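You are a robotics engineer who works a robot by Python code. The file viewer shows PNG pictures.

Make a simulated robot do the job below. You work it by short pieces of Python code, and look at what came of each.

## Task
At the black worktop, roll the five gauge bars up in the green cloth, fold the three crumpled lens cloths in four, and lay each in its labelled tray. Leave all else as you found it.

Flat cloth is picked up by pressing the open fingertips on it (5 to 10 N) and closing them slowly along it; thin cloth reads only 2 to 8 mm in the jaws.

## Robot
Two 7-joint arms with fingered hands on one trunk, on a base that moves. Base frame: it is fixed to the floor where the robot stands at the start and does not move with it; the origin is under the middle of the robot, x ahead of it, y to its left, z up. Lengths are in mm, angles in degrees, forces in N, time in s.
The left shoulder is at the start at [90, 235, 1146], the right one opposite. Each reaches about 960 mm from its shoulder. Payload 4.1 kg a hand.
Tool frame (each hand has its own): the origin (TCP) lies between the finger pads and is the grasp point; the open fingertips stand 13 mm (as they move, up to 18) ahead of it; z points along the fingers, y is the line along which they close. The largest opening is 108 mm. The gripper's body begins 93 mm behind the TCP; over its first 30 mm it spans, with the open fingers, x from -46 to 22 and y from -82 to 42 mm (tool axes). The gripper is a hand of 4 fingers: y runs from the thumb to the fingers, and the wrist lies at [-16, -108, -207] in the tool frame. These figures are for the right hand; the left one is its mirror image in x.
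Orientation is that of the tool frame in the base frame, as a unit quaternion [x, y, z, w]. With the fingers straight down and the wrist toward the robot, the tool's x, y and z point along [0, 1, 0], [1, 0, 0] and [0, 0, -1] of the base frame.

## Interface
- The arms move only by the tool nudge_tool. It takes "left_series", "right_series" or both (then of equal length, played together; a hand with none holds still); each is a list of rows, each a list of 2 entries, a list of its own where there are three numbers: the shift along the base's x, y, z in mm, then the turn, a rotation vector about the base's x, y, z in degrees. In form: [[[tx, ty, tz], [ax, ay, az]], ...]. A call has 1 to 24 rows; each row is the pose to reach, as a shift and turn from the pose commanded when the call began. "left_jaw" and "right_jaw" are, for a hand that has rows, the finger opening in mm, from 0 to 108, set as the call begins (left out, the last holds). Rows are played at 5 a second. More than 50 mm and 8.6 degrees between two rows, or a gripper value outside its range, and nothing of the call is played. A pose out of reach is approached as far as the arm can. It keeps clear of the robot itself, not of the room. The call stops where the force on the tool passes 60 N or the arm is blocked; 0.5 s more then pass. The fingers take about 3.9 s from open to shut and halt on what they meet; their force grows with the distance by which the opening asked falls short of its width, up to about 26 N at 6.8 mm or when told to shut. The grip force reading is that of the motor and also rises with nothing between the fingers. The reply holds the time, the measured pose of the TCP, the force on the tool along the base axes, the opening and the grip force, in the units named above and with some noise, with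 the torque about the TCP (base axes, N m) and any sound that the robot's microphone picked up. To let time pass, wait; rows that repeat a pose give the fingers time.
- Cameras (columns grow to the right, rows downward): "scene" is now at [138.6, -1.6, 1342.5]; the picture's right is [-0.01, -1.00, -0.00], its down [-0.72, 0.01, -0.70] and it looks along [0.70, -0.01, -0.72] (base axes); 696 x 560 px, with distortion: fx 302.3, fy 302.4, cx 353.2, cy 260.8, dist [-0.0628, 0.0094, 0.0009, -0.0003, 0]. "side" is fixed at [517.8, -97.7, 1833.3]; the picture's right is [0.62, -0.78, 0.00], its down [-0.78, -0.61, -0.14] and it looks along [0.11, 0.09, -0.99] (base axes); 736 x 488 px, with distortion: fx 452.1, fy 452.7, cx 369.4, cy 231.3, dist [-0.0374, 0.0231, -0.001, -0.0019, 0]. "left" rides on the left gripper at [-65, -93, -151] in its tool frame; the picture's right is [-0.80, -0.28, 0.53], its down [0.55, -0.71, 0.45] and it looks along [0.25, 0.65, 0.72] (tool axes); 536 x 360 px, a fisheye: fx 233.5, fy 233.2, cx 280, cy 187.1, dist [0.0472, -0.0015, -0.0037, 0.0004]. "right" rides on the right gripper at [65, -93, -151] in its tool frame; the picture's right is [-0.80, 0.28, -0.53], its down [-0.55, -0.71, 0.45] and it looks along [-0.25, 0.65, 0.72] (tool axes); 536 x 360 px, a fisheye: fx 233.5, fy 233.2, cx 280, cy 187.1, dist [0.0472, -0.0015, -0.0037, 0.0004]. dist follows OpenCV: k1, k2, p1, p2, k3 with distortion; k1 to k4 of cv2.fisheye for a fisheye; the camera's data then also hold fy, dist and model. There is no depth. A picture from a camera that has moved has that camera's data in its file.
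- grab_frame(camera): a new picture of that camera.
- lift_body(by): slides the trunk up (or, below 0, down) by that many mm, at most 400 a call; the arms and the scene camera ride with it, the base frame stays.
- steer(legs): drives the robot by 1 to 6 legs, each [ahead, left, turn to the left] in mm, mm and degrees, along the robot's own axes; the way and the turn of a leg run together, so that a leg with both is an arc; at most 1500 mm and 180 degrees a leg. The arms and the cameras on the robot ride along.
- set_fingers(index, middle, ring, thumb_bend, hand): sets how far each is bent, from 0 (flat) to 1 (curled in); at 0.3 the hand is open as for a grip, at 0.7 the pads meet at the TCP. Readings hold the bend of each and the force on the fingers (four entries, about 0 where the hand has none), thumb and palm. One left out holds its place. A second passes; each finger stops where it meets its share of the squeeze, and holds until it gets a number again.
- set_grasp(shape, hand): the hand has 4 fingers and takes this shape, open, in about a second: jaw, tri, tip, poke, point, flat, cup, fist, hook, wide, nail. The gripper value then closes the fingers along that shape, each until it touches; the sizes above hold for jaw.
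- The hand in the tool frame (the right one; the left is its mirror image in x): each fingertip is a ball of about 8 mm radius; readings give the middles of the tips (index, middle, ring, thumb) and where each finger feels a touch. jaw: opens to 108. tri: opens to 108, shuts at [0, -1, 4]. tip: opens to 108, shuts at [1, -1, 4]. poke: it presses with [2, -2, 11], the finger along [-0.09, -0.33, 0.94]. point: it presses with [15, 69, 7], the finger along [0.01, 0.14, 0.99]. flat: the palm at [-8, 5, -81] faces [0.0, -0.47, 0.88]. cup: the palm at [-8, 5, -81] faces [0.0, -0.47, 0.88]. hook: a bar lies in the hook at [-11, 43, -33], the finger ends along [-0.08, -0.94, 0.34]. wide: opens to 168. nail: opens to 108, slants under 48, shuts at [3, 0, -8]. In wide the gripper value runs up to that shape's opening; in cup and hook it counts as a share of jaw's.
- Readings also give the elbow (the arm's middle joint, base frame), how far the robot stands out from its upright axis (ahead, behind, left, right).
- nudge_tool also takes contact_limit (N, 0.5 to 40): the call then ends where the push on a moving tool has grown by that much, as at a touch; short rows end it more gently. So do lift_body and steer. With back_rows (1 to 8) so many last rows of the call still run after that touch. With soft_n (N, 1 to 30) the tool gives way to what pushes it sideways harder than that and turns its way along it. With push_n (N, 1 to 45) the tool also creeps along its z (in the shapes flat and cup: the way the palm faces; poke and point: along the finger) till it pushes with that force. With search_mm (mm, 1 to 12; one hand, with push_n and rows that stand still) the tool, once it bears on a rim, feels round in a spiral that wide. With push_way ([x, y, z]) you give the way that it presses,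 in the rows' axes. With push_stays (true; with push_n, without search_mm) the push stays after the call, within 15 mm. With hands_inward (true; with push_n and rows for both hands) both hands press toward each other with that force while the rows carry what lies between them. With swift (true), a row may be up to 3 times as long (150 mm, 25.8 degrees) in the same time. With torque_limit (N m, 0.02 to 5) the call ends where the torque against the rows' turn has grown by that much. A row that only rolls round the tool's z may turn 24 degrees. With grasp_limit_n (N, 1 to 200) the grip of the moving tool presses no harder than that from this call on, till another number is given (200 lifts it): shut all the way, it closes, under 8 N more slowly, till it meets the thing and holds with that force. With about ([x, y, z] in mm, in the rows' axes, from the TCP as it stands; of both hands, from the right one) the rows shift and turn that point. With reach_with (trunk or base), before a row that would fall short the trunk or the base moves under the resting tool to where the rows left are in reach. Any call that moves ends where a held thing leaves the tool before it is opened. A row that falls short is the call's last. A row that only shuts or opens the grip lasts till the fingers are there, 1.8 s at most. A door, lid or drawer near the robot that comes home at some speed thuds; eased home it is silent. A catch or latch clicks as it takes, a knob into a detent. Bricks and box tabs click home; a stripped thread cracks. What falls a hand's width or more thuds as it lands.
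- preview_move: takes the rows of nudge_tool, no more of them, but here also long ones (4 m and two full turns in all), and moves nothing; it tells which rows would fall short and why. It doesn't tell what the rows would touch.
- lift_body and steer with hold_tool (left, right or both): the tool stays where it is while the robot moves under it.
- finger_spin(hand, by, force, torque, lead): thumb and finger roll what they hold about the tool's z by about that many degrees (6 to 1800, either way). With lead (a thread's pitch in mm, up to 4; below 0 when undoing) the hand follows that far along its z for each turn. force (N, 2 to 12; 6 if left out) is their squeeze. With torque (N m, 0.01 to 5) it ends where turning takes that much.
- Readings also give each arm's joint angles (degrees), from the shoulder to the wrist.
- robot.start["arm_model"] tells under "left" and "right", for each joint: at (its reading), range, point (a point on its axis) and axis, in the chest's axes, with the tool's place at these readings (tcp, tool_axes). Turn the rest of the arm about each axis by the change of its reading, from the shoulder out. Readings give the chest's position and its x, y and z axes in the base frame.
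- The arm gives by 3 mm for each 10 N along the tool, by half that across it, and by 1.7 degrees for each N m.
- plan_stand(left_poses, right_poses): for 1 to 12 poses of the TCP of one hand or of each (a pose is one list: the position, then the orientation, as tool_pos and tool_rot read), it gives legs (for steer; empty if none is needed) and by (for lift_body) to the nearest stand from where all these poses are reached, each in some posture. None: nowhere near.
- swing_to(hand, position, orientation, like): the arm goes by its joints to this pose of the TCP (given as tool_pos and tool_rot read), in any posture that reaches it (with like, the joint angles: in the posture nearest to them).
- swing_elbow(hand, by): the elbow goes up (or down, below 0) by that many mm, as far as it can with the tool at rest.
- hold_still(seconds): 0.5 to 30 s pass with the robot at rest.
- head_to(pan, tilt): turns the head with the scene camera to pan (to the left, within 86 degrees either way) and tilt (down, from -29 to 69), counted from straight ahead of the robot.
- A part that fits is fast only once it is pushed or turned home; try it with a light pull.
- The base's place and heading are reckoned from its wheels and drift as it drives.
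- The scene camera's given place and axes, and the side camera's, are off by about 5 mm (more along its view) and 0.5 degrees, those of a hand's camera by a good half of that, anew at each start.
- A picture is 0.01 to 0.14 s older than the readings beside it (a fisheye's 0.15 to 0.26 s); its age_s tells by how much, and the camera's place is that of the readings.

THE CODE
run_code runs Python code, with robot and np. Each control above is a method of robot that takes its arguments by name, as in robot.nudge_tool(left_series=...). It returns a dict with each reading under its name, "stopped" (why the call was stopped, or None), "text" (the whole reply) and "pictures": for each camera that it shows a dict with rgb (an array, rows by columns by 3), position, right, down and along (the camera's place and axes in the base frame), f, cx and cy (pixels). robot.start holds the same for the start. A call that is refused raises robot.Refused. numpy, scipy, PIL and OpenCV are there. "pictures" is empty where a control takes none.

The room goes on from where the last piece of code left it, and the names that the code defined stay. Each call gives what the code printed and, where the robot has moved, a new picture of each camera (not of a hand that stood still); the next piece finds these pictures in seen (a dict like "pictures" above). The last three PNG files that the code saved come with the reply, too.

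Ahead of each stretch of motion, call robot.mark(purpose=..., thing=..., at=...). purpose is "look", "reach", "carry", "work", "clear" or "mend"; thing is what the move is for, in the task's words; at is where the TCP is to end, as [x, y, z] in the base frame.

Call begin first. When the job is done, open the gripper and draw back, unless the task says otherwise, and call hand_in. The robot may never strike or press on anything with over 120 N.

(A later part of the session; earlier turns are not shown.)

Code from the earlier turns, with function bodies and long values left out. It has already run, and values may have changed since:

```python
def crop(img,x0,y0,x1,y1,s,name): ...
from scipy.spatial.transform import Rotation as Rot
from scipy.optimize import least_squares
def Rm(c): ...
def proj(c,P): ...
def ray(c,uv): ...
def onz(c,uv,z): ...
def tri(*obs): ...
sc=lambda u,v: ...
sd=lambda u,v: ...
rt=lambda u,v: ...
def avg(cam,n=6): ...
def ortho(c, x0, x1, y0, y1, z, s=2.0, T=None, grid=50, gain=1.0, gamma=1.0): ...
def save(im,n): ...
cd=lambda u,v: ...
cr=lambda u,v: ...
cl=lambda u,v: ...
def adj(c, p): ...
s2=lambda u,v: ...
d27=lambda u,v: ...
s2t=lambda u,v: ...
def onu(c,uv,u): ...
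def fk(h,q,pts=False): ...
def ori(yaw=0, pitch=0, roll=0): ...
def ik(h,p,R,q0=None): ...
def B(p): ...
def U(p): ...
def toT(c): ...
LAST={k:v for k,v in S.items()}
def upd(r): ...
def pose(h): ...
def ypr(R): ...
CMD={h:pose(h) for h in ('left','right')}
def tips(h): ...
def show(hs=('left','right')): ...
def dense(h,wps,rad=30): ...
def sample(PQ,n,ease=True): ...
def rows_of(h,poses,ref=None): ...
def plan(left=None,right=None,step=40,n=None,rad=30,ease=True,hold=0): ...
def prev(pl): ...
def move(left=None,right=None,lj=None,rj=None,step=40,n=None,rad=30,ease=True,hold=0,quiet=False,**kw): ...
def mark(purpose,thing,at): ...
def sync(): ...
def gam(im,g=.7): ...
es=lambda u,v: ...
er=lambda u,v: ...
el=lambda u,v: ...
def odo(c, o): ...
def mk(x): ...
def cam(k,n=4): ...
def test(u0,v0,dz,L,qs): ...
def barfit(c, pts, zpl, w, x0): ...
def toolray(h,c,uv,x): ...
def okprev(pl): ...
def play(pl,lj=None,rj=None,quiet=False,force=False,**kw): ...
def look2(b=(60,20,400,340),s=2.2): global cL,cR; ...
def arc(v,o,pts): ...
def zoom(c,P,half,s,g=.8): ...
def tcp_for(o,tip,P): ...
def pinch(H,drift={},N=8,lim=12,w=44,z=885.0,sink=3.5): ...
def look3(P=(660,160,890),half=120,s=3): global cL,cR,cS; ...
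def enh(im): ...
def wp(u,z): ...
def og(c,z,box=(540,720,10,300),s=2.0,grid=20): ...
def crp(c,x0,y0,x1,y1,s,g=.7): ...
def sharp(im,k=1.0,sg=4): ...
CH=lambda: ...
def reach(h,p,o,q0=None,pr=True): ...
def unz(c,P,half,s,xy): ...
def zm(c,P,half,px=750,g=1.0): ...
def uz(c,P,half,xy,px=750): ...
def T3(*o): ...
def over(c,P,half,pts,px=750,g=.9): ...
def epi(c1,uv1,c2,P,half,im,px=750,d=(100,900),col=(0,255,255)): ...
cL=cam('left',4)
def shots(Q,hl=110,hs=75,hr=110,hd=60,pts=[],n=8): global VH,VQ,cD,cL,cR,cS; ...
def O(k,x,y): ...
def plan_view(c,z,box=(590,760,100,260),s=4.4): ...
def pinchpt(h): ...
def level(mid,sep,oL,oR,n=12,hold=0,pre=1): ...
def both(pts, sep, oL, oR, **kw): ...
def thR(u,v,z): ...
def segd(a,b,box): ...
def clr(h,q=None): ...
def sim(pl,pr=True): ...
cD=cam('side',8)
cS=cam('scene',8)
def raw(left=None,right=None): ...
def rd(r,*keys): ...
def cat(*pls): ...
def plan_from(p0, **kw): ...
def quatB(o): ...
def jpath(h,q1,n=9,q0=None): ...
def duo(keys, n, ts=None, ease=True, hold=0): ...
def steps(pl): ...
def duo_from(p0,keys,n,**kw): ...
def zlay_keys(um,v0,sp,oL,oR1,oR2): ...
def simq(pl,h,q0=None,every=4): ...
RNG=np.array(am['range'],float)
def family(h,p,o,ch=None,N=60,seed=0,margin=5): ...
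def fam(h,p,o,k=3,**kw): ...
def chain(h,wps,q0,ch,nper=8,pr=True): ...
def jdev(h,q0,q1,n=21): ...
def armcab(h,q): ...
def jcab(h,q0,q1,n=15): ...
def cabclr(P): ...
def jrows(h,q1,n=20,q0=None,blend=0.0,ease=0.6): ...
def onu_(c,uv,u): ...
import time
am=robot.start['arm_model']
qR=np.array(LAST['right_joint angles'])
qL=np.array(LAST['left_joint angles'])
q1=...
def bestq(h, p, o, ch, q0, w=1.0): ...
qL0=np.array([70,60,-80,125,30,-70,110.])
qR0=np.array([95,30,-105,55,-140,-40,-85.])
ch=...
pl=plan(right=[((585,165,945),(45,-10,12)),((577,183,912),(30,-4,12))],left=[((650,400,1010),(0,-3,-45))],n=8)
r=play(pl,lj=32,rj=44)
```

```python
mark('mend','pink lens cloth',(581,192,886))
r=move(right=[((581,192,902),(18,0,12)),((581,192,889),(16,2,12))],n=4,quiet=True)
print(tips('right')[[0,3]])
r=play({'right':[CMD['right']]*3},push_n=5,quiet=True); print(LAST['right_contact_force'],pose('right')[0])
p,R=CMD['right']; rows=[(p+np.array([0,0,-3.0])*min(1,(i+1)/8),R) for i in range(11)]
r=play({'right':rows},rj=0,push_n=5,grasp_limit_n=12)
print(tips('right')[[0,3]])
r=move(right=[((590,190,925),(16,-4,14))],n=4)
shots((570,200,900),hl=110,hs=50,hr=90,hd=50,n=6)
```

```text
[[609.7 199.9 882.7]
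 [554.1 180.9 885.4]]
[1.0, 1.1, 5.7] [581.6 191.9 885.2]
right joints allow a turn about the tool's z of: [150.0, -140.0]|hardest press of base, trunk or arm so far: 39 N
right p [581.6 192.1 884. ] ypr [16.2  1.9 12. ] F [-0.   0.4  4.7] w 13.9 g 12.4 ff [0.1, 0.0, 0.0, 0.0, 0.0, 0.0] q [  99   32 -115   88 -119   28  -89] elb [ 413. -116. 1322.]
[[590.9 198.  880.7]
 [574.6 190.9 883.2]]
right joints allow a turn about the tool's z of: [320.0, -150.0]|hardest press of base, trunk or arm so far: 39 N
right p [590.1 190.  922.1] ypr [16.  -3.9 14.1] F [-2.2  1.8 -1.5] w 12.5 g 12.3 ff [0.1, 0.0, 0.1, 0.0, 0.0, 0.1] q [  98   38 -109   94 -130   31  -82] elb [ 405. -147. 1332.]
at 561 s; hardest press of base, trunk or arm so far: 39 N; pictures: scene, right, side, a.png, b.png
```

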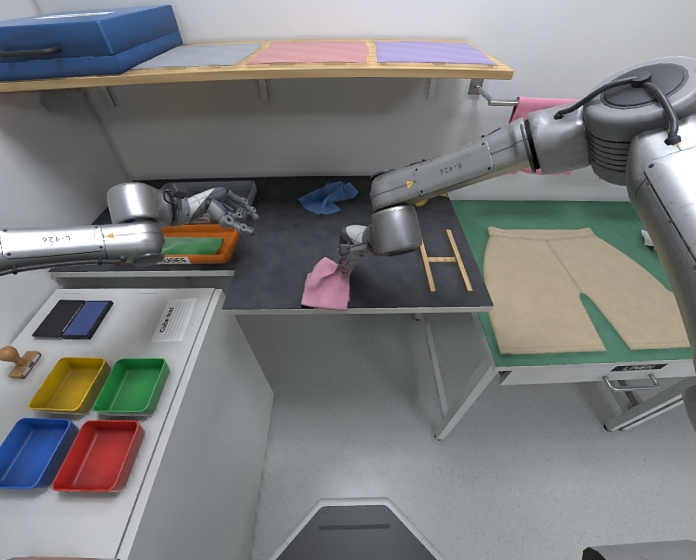

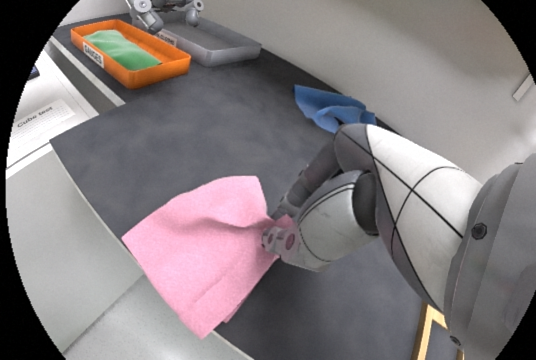

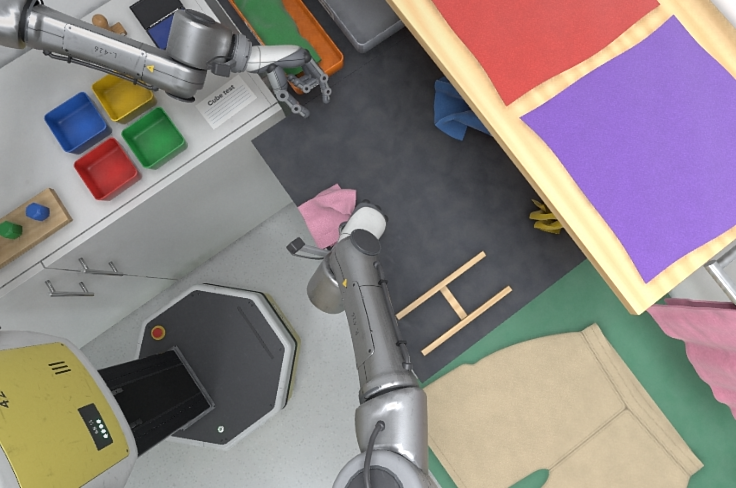

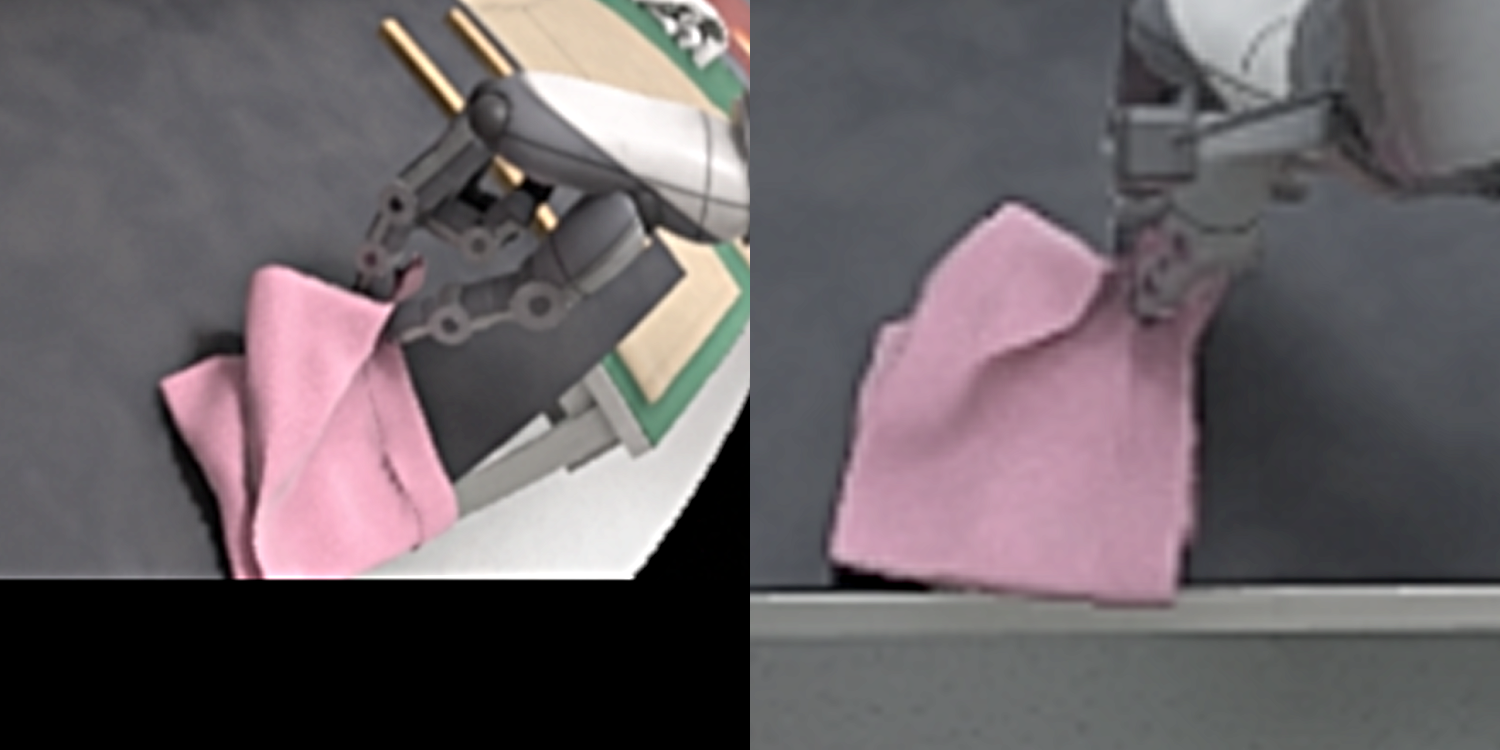

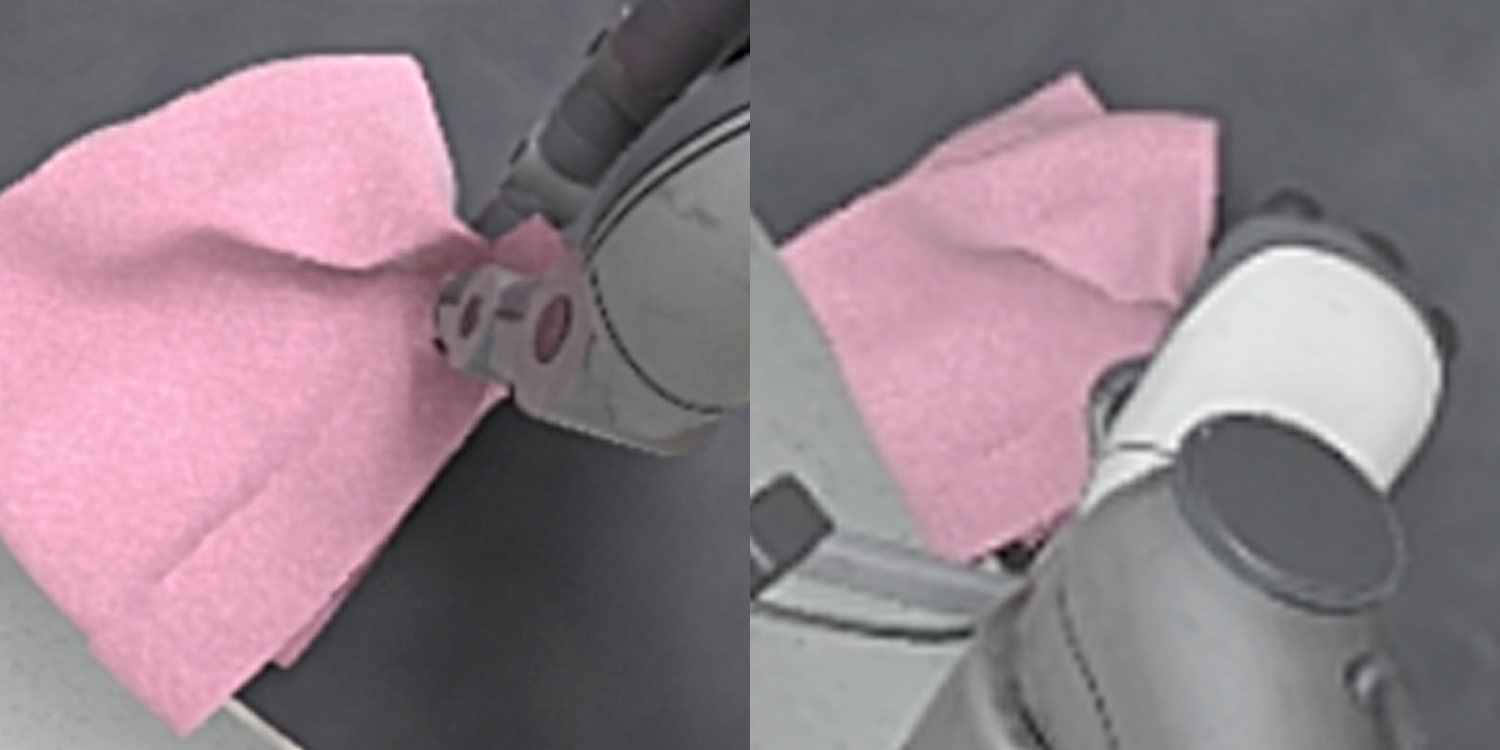

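```python
pl=plan(right=[((612,170,1000),(14,-15,25)),((625,150,1150),(10,-22,38))],n=10)
sim(pl); steps(pl)
mark('mend','pink lens cloth',(625,150,1150))
r=play(pl)
time.sleep(2.5)
shots((625,160,1040),hl=130,hs=75,hr=150,hd=70,n=6)
```

```text
right min shelf clearance of arm axis 196 ik err 0 end q [ 100   61  -94  103 -137   17  -73] elbow [ 332. -278. 1379.] lowest elbow 1326
right max step 30 deg 5.2
right joints allow a turn about the tool's z of: [360.0, -150.0]|hardest press of base, trunk or arm so far: 39 N
right p [ 624.7  150.  1147.7] ypr [  9.9 -21.8  38.1] F [-0.2  1.3 -1.3] w 9.9 g 11.6 ff [0.1, 0.1, 0.0, 0.1, 0.0, 0.0] q [  99   62  -93  105 -138   19  -73] elb [ 330. -283. 1376.]
at 566 s; hardest press of base, trunk or arm so far: 39 N; pictures: scene, right, side, a.png, b.png
```

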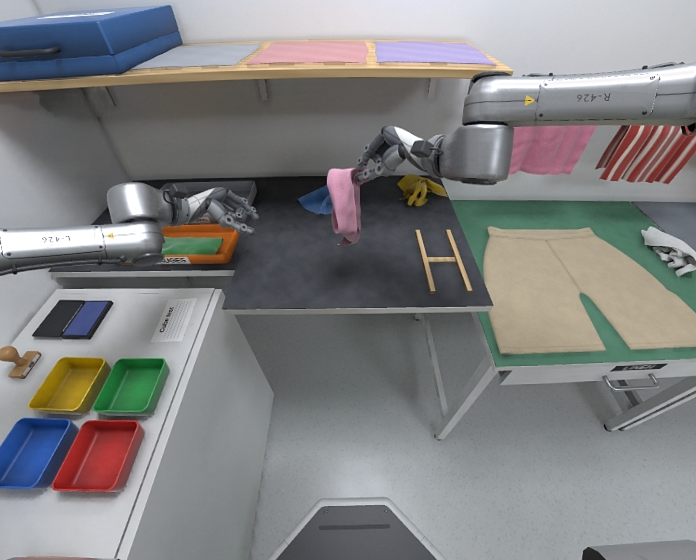

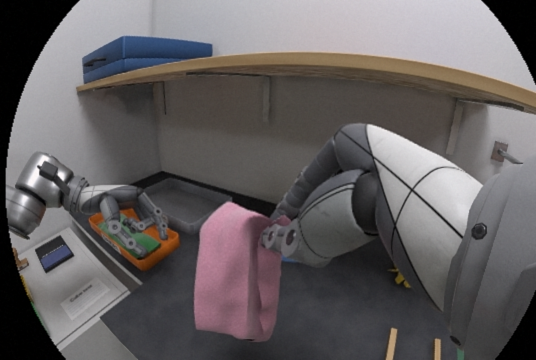

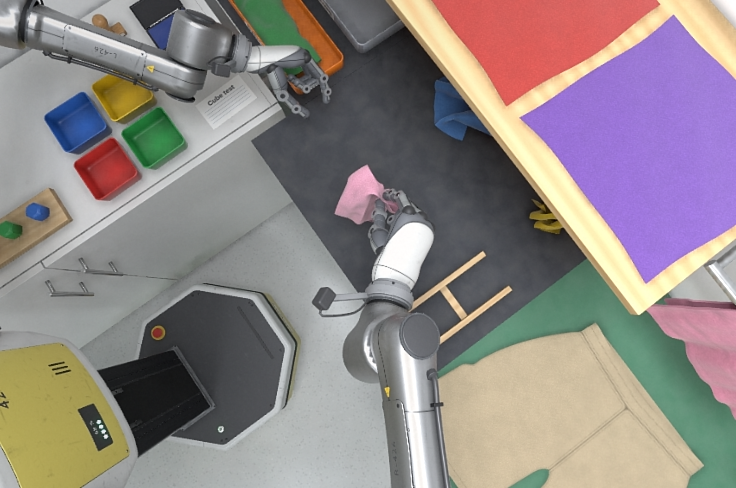

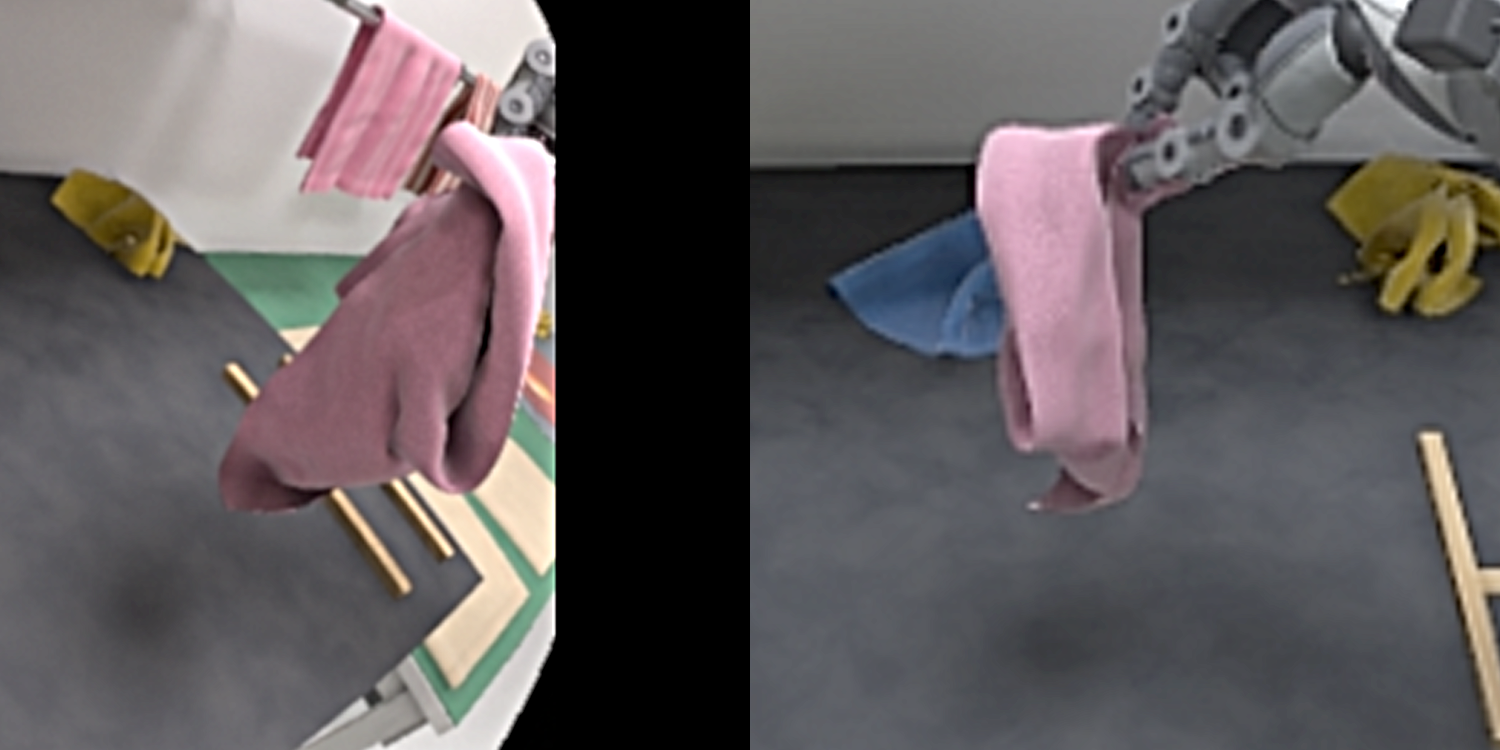

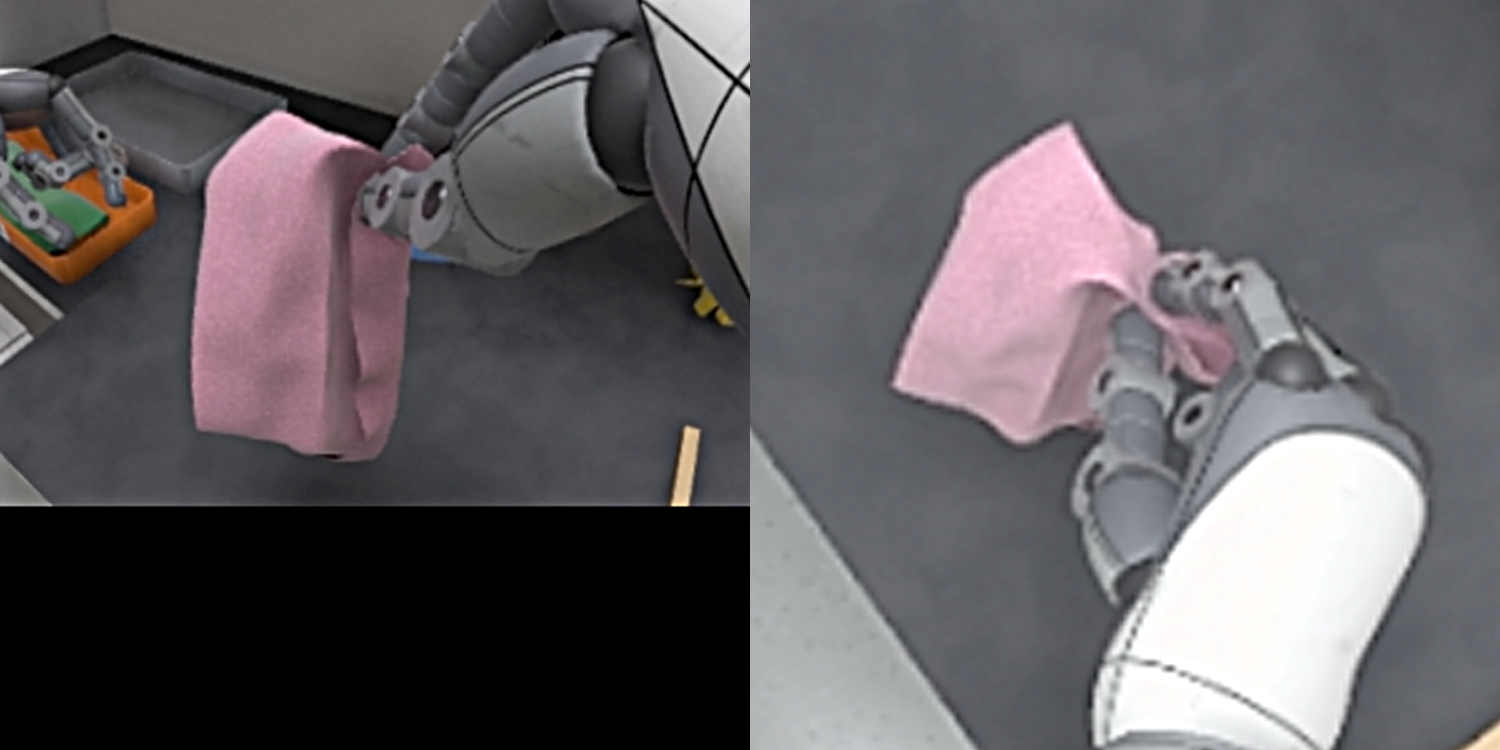

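```python
Q=T3(O('S',1035,507),O('L',228,490))
shots(Q+np.array([0,-10,30]),hl=55,hs=32,hr=70,hd=45,n=14)
```

```text
[629.4 201.4 963.1] [3.3 3.3]
at 566 s; hardest press of base, trunk or arm so far: 39 N; pictures: a.png, b.png
```

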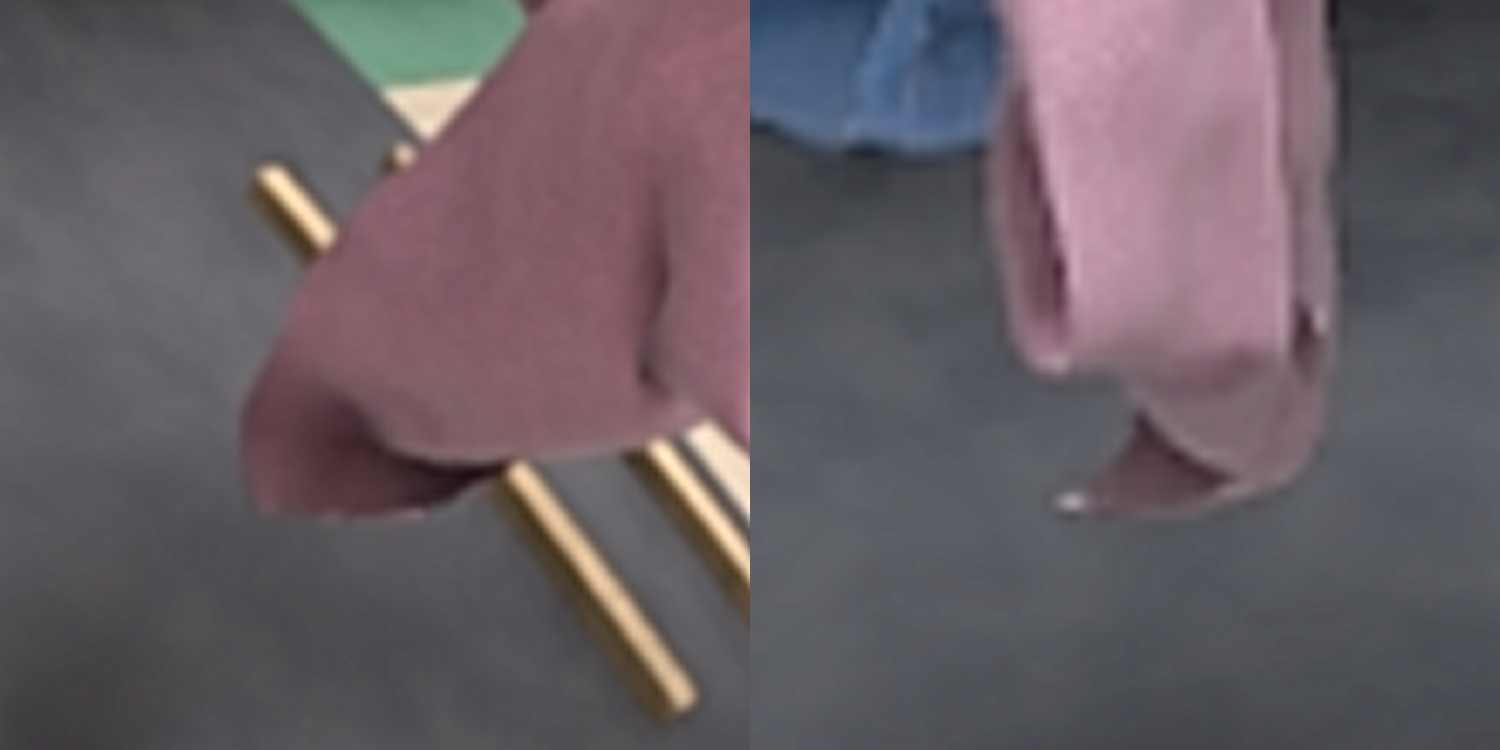

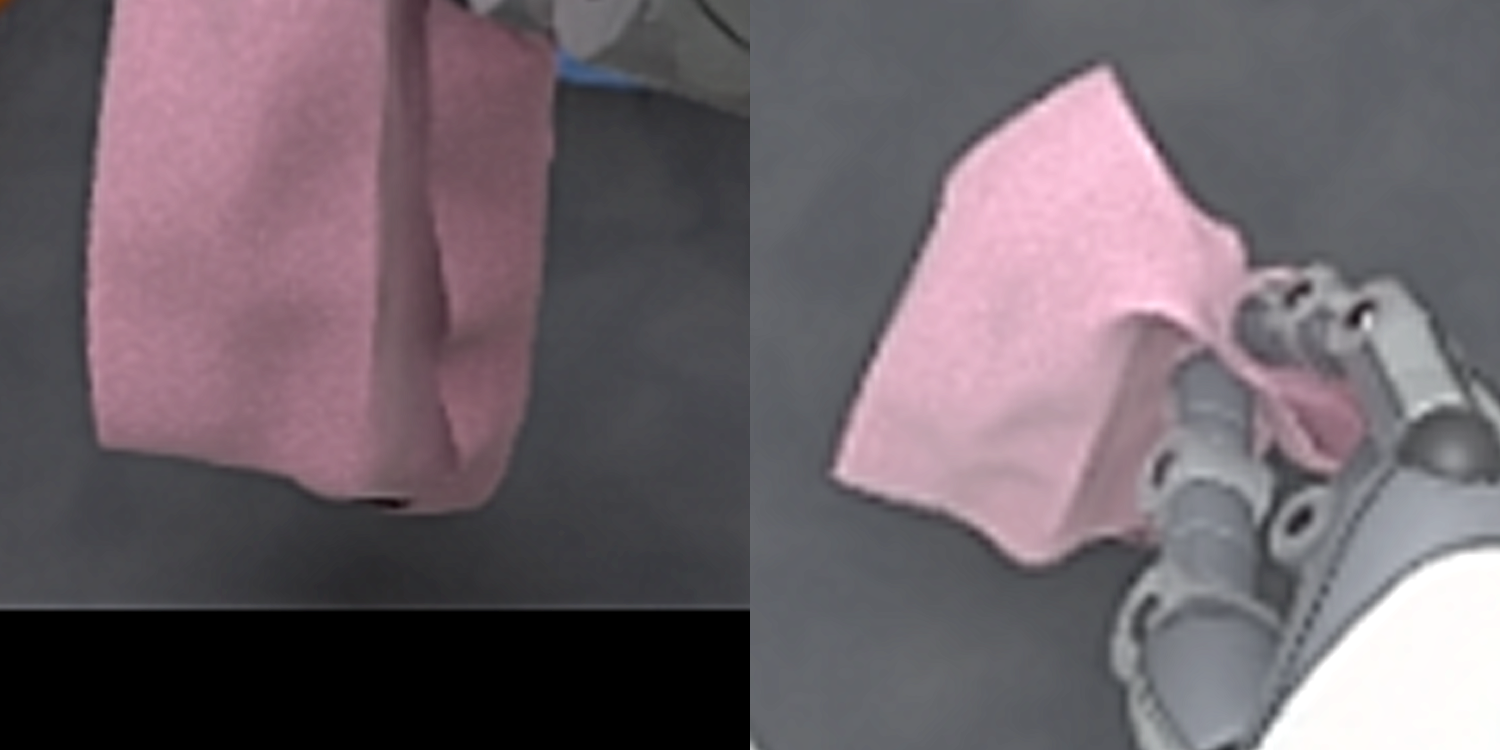

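```python
for l in [(330,515),(265,510),(300,517),(360,518),(400,516)]:
    print(l,end=' '); T3(O('S',1062,500),O('L',*l))
def match(a,cands):
    best=min(((tri(a,b)[1].max(),i) for i,b in enumerate(cands))); return tri(a,cands[best[1]])[0].round(1),round(best[0],1),best[1]
def poly(k,pts,n=8):
    pts=np.array(pts,float); out=[]
    for a,b in zip(pts[:-1],pts[1:]):
        for t in np.arange(n)/n: out.append(O(k,*(a+(b-a)*t)))
    return out
eA=poly('L',[(330,515),(430,510),(500,470),(560,440)])
for s_ in [(1110,510),(1160,515),(1210,505),(1250,488),(1300,460)]: print('hem edge',s_,match(O('S',*s_),eA))
eB=poly('L',[(330,515),(265,510),(243,470),(242,420),(290,320),(380,190)])
for s_ in [(1090,485),(1120,455),(1138,420)]: print('end edge',s_,match(O('S',*s_),eB))
print(cL['position'],cS['position'],cD['position'])
```

```text
(330, 515) [613.7 204.2 974.3] [0.1 0.1]
(265, 510) [624.1 205.2 963.9] [0.8 0.8]
(300, 517) [618.  204.8 969.4] [0.8 0.8]
(360, 518) [609.  203.8 978.9] [0.2 0.2]
(400, 516) [603.4 203.2 985.1] [1.1 1.1]
hem edge (1110, 510) (array([612.7, 194.8, 972.4]), np.float64(0.1), 2)
hem edge (1160, 515) (array([608.1, 184.8, 975.3]), np.float64(0.0), 6)
hem edge (1210, 505) (array([605. , 175. , 980.6]), np.float64(0.1), 11)
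hem edge (1250, 488) (array([604.4, 167.3, 985.2]), np.float64(0.1), 15)
hem edge (1300, 460) (array([601.6, 157.7, 994.9]), np.float64(0.0), 23)
end edge (1090, 485) (array([633.5, 199.6, 960.2]), np.float64(0.2), 15)
end edge (1120, 455) (array([642.2, 193.5, 961. ]), np.float64(0.1), 22)
end edge (1138, 420) (array([646.9, 189.7, 966.3]), np.float64(0.1), 26)
[ 545.1  462.5 1160.8] [  95.1  172.  1443.7] [ 524.3   48.8 1831.7]
at 566 s; hardest press of base, trunk or arm so far: 39 N; pictures: none, as the robot has not moved
```

```python
oL=(10,-42,-76)
pl=plan(left=[((610,310,1045),(8,-30,-68)),((606,232,1046),oL)],right=[((625,150,1200),(10,-22,38)),((625,150,1220),(10,-22,38))],n=10)
sim(pl); steps(pl); simq(pl,'left',every=3)
q=np.array(LAST['left_joint angles'],float)
for p_,R_ in pl['left']: q,e=reach('left',p_,R_,q0=q,pr=False)
print(armcab('left',q), reach('left',pl['left'][-1][0],pl['left'][-1][1],q0=q))
print(ori(*oL).round(2))
```

```text
left min shelf clearance of arm axis 269 ik err 0 end q [ 20  29 -32 102   3   4  82] elbow [177. 571. 925.] lowest elbow 925
right min shelf clearance of arm axis 159 ik err 0 end q [ 116   61 -109  100 -124   10  -76] elbow [ 306. -255. 1457.] lowest elbow 1381
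left max step 32 deg 6.1
right max step 9 deg 0.0
0 [ 648.  396. 1012.] [ 66.  74. -88. 105.  47.  -6.  96.] err 0 clr 269
3 [ 629.  353. 1028.] [ 34.  63. -50. 108.  23. -10.  99.] err 0 clr 289
6 [ 610.  298. 1045.] [ 21.  43. -34. 108.   9.  -5.  91.] err 0 clr 286
9 [ 606.  232. 1046.] [ 20.  29. -32. 102.   3.   4.  82.] err 0 clr 287
l (np.float64(606.0), np.float64(232.0), np.float64(1046.0)) R err   0 [ 20  29 -32 102   3   4  82] elb [177 571 925] wr [469 416 999]
32.54250844176058 (array([ 19.8,  29.1, -32.4, 102.3,   2.9,   4.4,  81.9]), np.float64(3.5516675906284453e-09))
[[ 0.6  0.7  0.3]
 [ 0.3  0.1 -0.9]
 [-0.7  0.7 -0.2]]
at 566 s; hardest press of base, trunk or arm so far: 39 N; pictures: none, as the robot has not moved
```

```python
def lastq(pl,h,q0=None):
    q=np.array(LAST[h+'_joint angles'],float) if q0 is None else q0; m=1e9; em=0
    for p_,R_ in pl[h]:
        q,e=reach(h,p_,R_,q0=q,pr=False); em=max(em,e)
        if h=='left': m=min(m,armcab(h,q))
    o_=fk(h,q,True)
    return q.round(),round(m),round(em),(np.array(o_[2][3])+CH()).round()
n_=np.array([.43,.05,.9])
for oL in [(10,-42,-76),(10,-30,-70),(0,-30,-70),(-10,-35,-70),(-20,-35,-60),(-30,-40,-55),(-45,-45,-40),(-60,-50,-25)]:
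    for z in (1046,1085):
        pl=plan(left=[((606,232,z),oL)],n=10); R=ori(*oL)
        print(oL,z,lastq(pl,'left'),'ang to normal',round(np.degrees(np.arccos(R[:,1]@n_))),'z',R[:,2].round(2))
```

```text
(10, -42, -76) 1046 (array([ 20.,  29., -32., 102.,   4.,   4.,  81.]), 29, 0, array([177., 571., 925.])) ang to normal 23 z [ 0.3 -0.9 -0.2]
(10, -42, -76) 1085 (array([ 22.,  31., -32., 106.,   2.,  -0.,  85.]), 33, 0, array([191., 580., 937.])) ang to normal 23 z [ 0.3 -0.9 -0.2]
(10, -30, -70) 1046 (array([ 22.,  34., -36., 109.,  -2., -13.,  97.]), 35, 0, array([188., 596., 944.])) ang to normal 34 z [ 0.3 -0.9 -0.3]
(10, -30, -70) 1085 (array([ 25.,  37., -36., 112.,  -2., -17., 101.]), 56, 0, array([206., 610., 966.])) ang to normal 34 z [ 0.3 -0.9 -0.3]
(0, -30, -70) 1046 (array([ 28.,  42., -42., 106.,  15.,  -2.,  89.]), 81, 0, array([215., 633., 991.])) ang to normal 35 z [ 0.2 -0.9 -0.3]
(0, -30, -70) 1085 (array([ 31.,  44., -42., 109.,  15.,  -6.,  93.]), 99, 0, array([ 227.,  642., 1009.])) ang to normal 35 z [ 0.2 -0.9 -0.3]
(-10, -35, -70) 1046 (array([ 38.,  49., -55., 100.,  31.,  15.,  80.]), 134, 0, array([ 252.,  657., 1051.])) ang to normal 31 z [ 0.  -1.  -0.3]
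(-10, -35, -70) 1085 (array([ 40.,  51., -53., 104.,  31.,  12.,  82.]), 157, 0, array([ 257.,  664., 1067.])) ang to normal 31 z [ 0.  -1.  -0.3]
(-20, -35, -60) 1046 (array([ 48.,  55., -67., 100.,  34.,  18.,  78.]), 180, 0, array([ 279.,  671., 1112.])) ang to normal 34 z [-0.  -0.9 -0.4]
(-20, -35, -60) 1085 (array([ 51.,  58., -66., 103.,  35.,  15.,  80.]), 211, 0, array([ 282.,  678., 1134.])) ang to normal 34 z [-0.  -0.9 -0.4]
(-30, -40, -55) 1046 (array([ 57.,  56., -79.,  94.,  35.,  31.,  76.]), 192, 0, array([ 304.,  662., 1151.])) ang to normal 32 z [-0.1 -0.9 -0.4]
(-30, -40, -55) 1085 (array([ 60.,  59., -79.,  97.,  36.,  29.,  77.]), 220, 0, array([ 305.,  669., 1175.])) ang to normal 32 z [-0.1 -0.9 -0.4]
(-45, -45, -40) 1046 (array([ 63.,  56., -85.,  91.,  30.,  36.,  71.]), 203, 0, array([ 318.,  656., 1175.])) ang to normal 34 z [-0.1 -0.8 -0.5]
(-45, -45, -40) 1085 (array([ 66.,  59., -85.,  94.,  31.,  34.,  73.]), 224, 0, array([ 318.,  662., 1201.])) ang to normal 34 z [-0.1 -0.8 -0.5]
(-60, -50, -25) 1046 (array([ 63.,  55., -85.,  88.,  25.,  41.,  65.]), 202, 0, array([ 323.,  650., 1176.])) ang to normal 37 z [-0.  -0.8 -0.6]
(-60, -50, -25) 1085 (array([ 67.,  58., -86.,  91.,  26.,  39.,  67.]), 222, 0, array([ 322.,  657., 1201.])) ang to normal 37 z [-0.  -0.8 -0.6]
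at 566 s; hardest press of base, trunk or arm so far: 39 N; pictures: none, as the robot has not moved
```

```python
oL=(-14,-42,-68)
pl=plan(left=[((626,310,1052),(-12,-28,-62)),((621,232,1051),oL)],right=[((625,150,1200),(10,-22,38)),((625,150,1220),(10,-22,38))],n=10)
print(lastq(pl,'left')); steps(pl)
mark('mend','pink lens cloth',(621,232,1051))
r=play(pl,lj=34)
time.sleep(3)
print(tips('left')[[0,3]])
shots((620,200,1055),hl=60,hs=32,hr=110,hd=50,n=10)
```

```text
(array([ 45.,  51., -64.,  95.,  38.,  26.,  71.]), 154, 0, array([ 279.,  654., 1083.]))
left max step 30 deg 6.2
right max step 9 deg 0.0
left joints allow a turn about the tool's z of: [330.0, -210.0]|right joints allow a turn about the tool's z of: [360.0, -160.0]|hardest press of base, trunk or arm so far: 39 N
left p [ 620.9  231.2 1051.2] ypr [-13.5 -42.1 -68.4] F [-2.3  5.4 -0.8] w 32.6 g 0.0 ff [0.1, 0.1, 0.0, 0.0, 0.1, 0.0] q [ 44  50 -62  95  36  25  72] elb [ 272.  652. 1076.]
right p [ 624.8  149.7 1217.4] ypr [  9.9 -21.9  38.2] F [-0.3  0.7 -4. ] w 5.5 g 12.5 ff [0.0, 0.0, 0.1, 0.0, 0.1, 0.0] q [ 116   62 -107  102 -125   12  -75] elb [ 305. -261. 1454.]
[[ 639.3  222.5 1067.3]
 [ 604.   233.6 1032.1]]
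at 568 s; hardest press of base, trunk or arm so far: 39 N; pictures: scene, right, left, side, a.png, b.png
```

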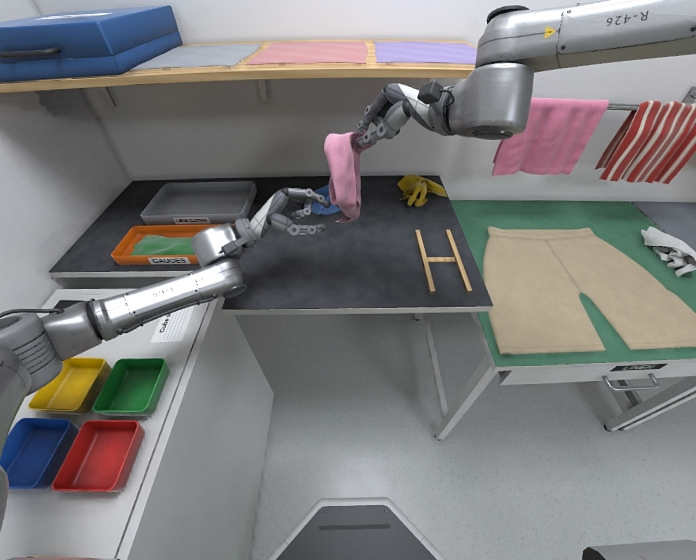

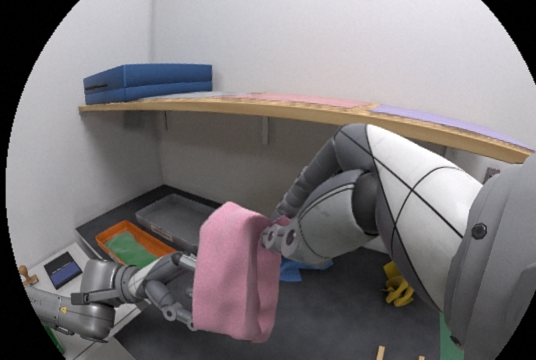

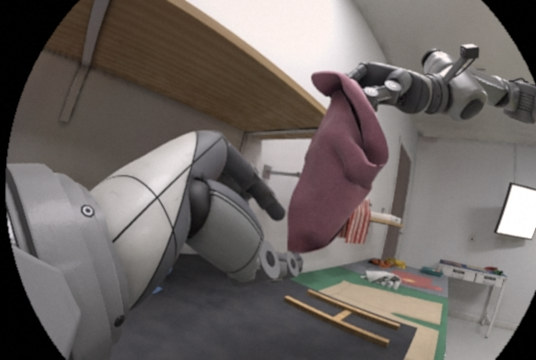

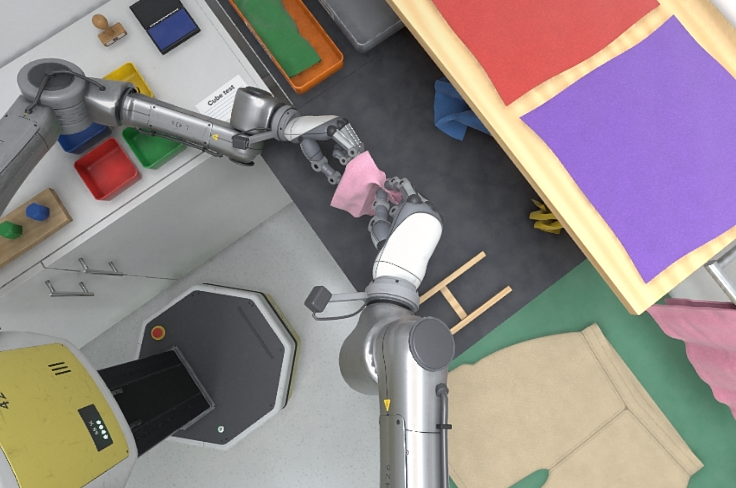

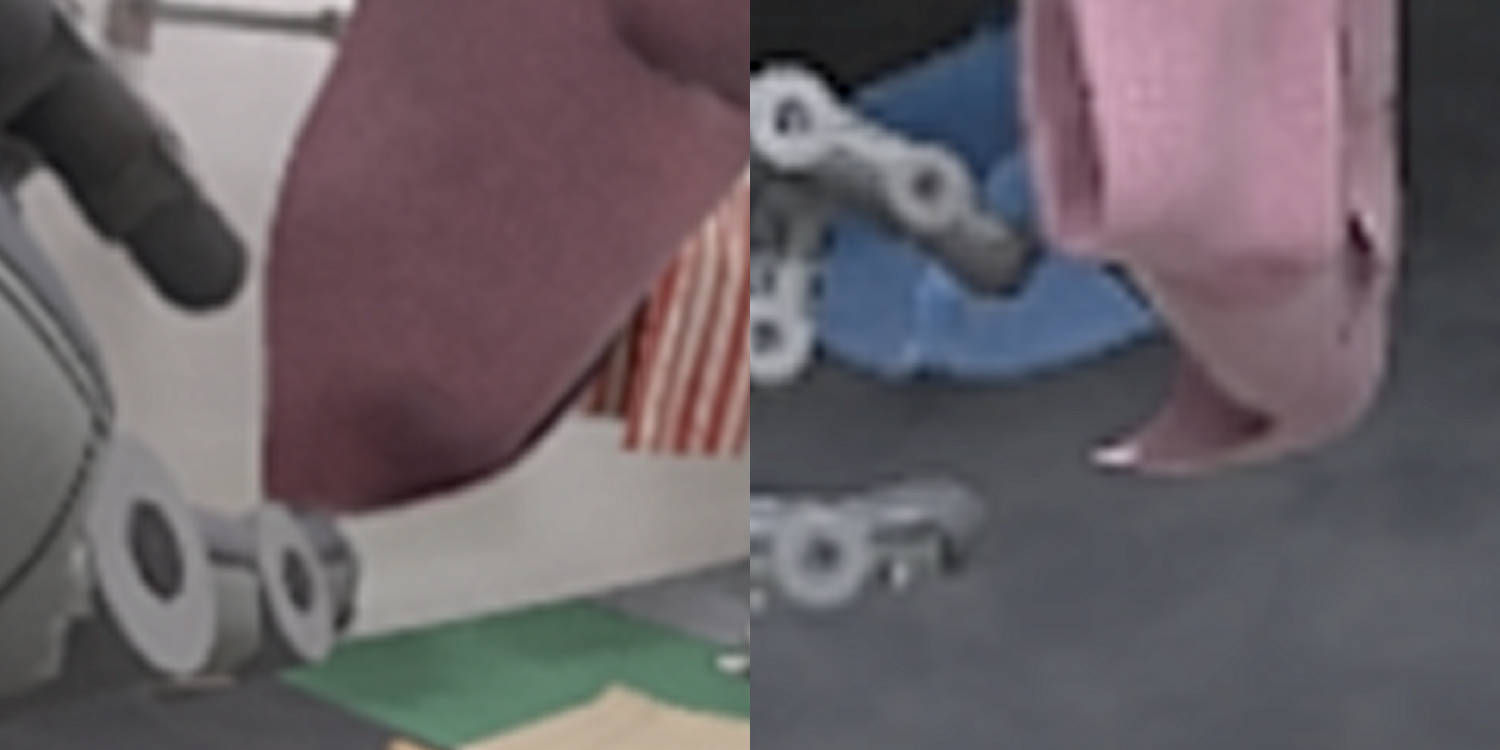

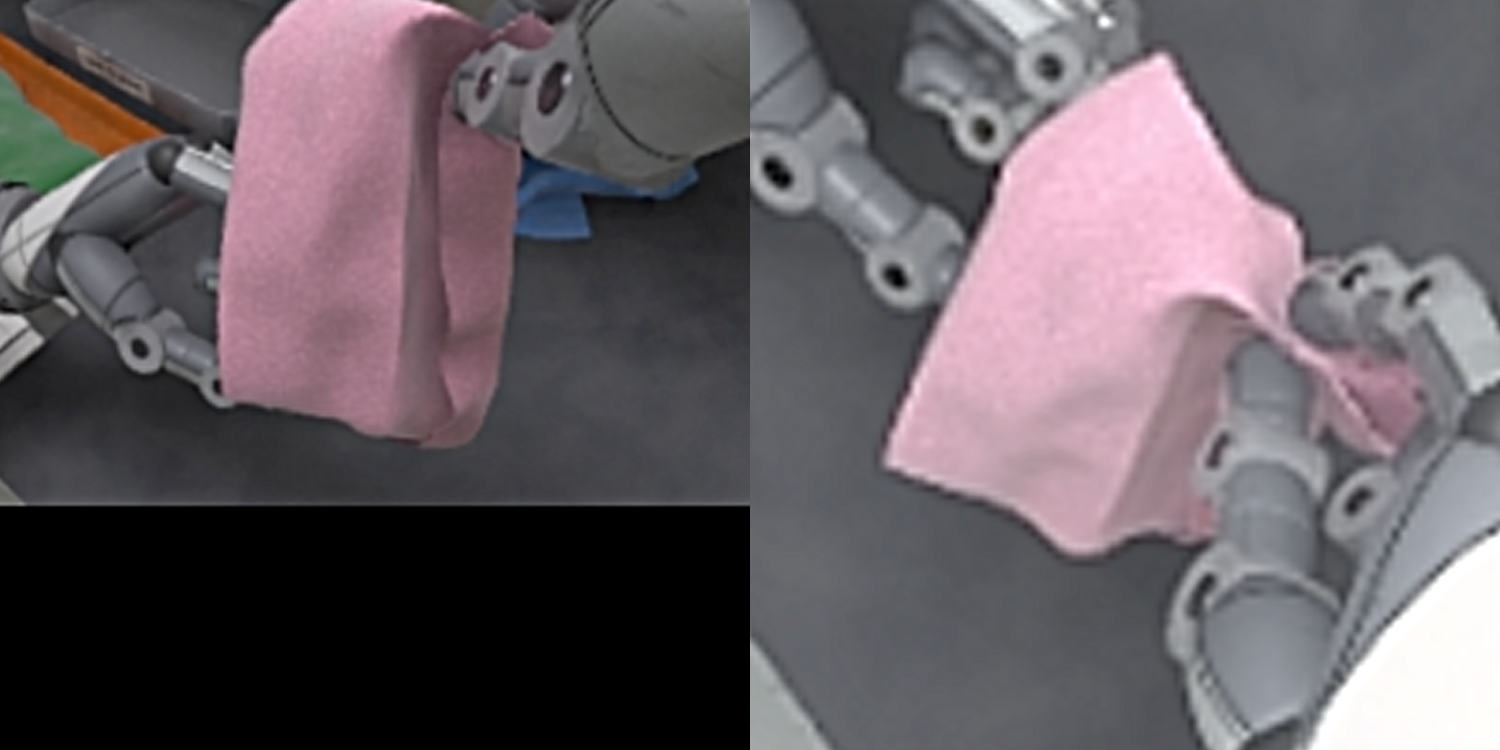

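```python
tip=T3(O('S',1090,458),O('L',265,497))
eA=poly('L',[(265,497),(340,513),(430,497),(510,465),(580,385)])
for s_ in [(1140,470),(1200,472),(1270,460),(1330,435)]: print('hem edge',s_,match(O('S',*s_),eA))
eB=poly('L',[(265,497),(265,400),(265,280),(290,160)])
for s_ in [(1135,435),(1170,395),(1180,355)]: print('end edge',s_,match(O('S',*s_),eB))
print('index',T3(O('S',1000,262),O('L',200,265)), tips('left')[0])
print('thumb',T3(O('S',950,512),O('L',315,555)), tips('left')[3])
```

```text
[ 627.5  208.2 1032.5] [1.8 1.8]
hem edge (1140, 470) (array([ 616.5,  197.9, 1035.7]), np.float64(0.1), 11)
hem edge (1200, 472) (array([ 609.3,  186.6, 1040.8]), np.float64(0.0), 19)
hem edge (1270, 460) (array([ 609.9,  173.7, 1042.9]), np.float64(0.0), 23)
hem edge (1330, 435) (array([ 632.2,  162.3, 1031.2]), np.float64(0.1), 14)
end edge (1135, 435) (array([ 634.5,  199.6, 1031.2]), np.float64(0.9), 0)
end edge (1170, 395) (array([ 641.4,  192.7, 1034.1]), np.float64(0.2), 2)
end edge (1180, 355) (array([ 644.9,  190.7, 1041.2]), np.float64(0.1), 6)
[ 639.   222.8 1066.3] [0.6 0.6]
index [ 639.   222.8 1066.3] [ 639.3  222.5 1067.3]
[ 602.9  232.1 1035.6] [1.4 1.4]
thumb [ 602.9  232.1 1035.6] [ 604.   233.6 1032.1]
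at 568 s; hardest press of base, trunk or arm so far: 39 N; pictures: none, as the robot has not moved
```

```python
oL2=(-22,-53,-60)
print(ori(*oL2).round(2))
pl=plan(left=[((622,212,1042),(-19,-49,-63)),((624,190,1039),oL2)],n=5,rad=10)
print(lastq(pl,'left'))
mark('mend','pink lens cloth',(624,190,1039))
r=play(pl,lj=26,quiet=True); print(tips('left')[[0,3]])
shots((622,195,1045),hl=60,hs=32,hr=110,hd=50,n=3)
```

```text
[[ 0.8  0.6  0.1]
 [ 0.2 -0.2 -0.9]
 [-0.5  0.8 -0.3]]
(array([ 46.,  44., -64.,  88.,  31.,  31.,  64.]), 142, 0, array([ 297.,  616., 1061.]))
[[ 635.7  181.3 1055.3]
 [ 612.5  191.4 1021.5]]
at 571 s; hardest press of base, trunk or arm so far: 39 N; pictures: scene, left, side, a.png, b.png
```

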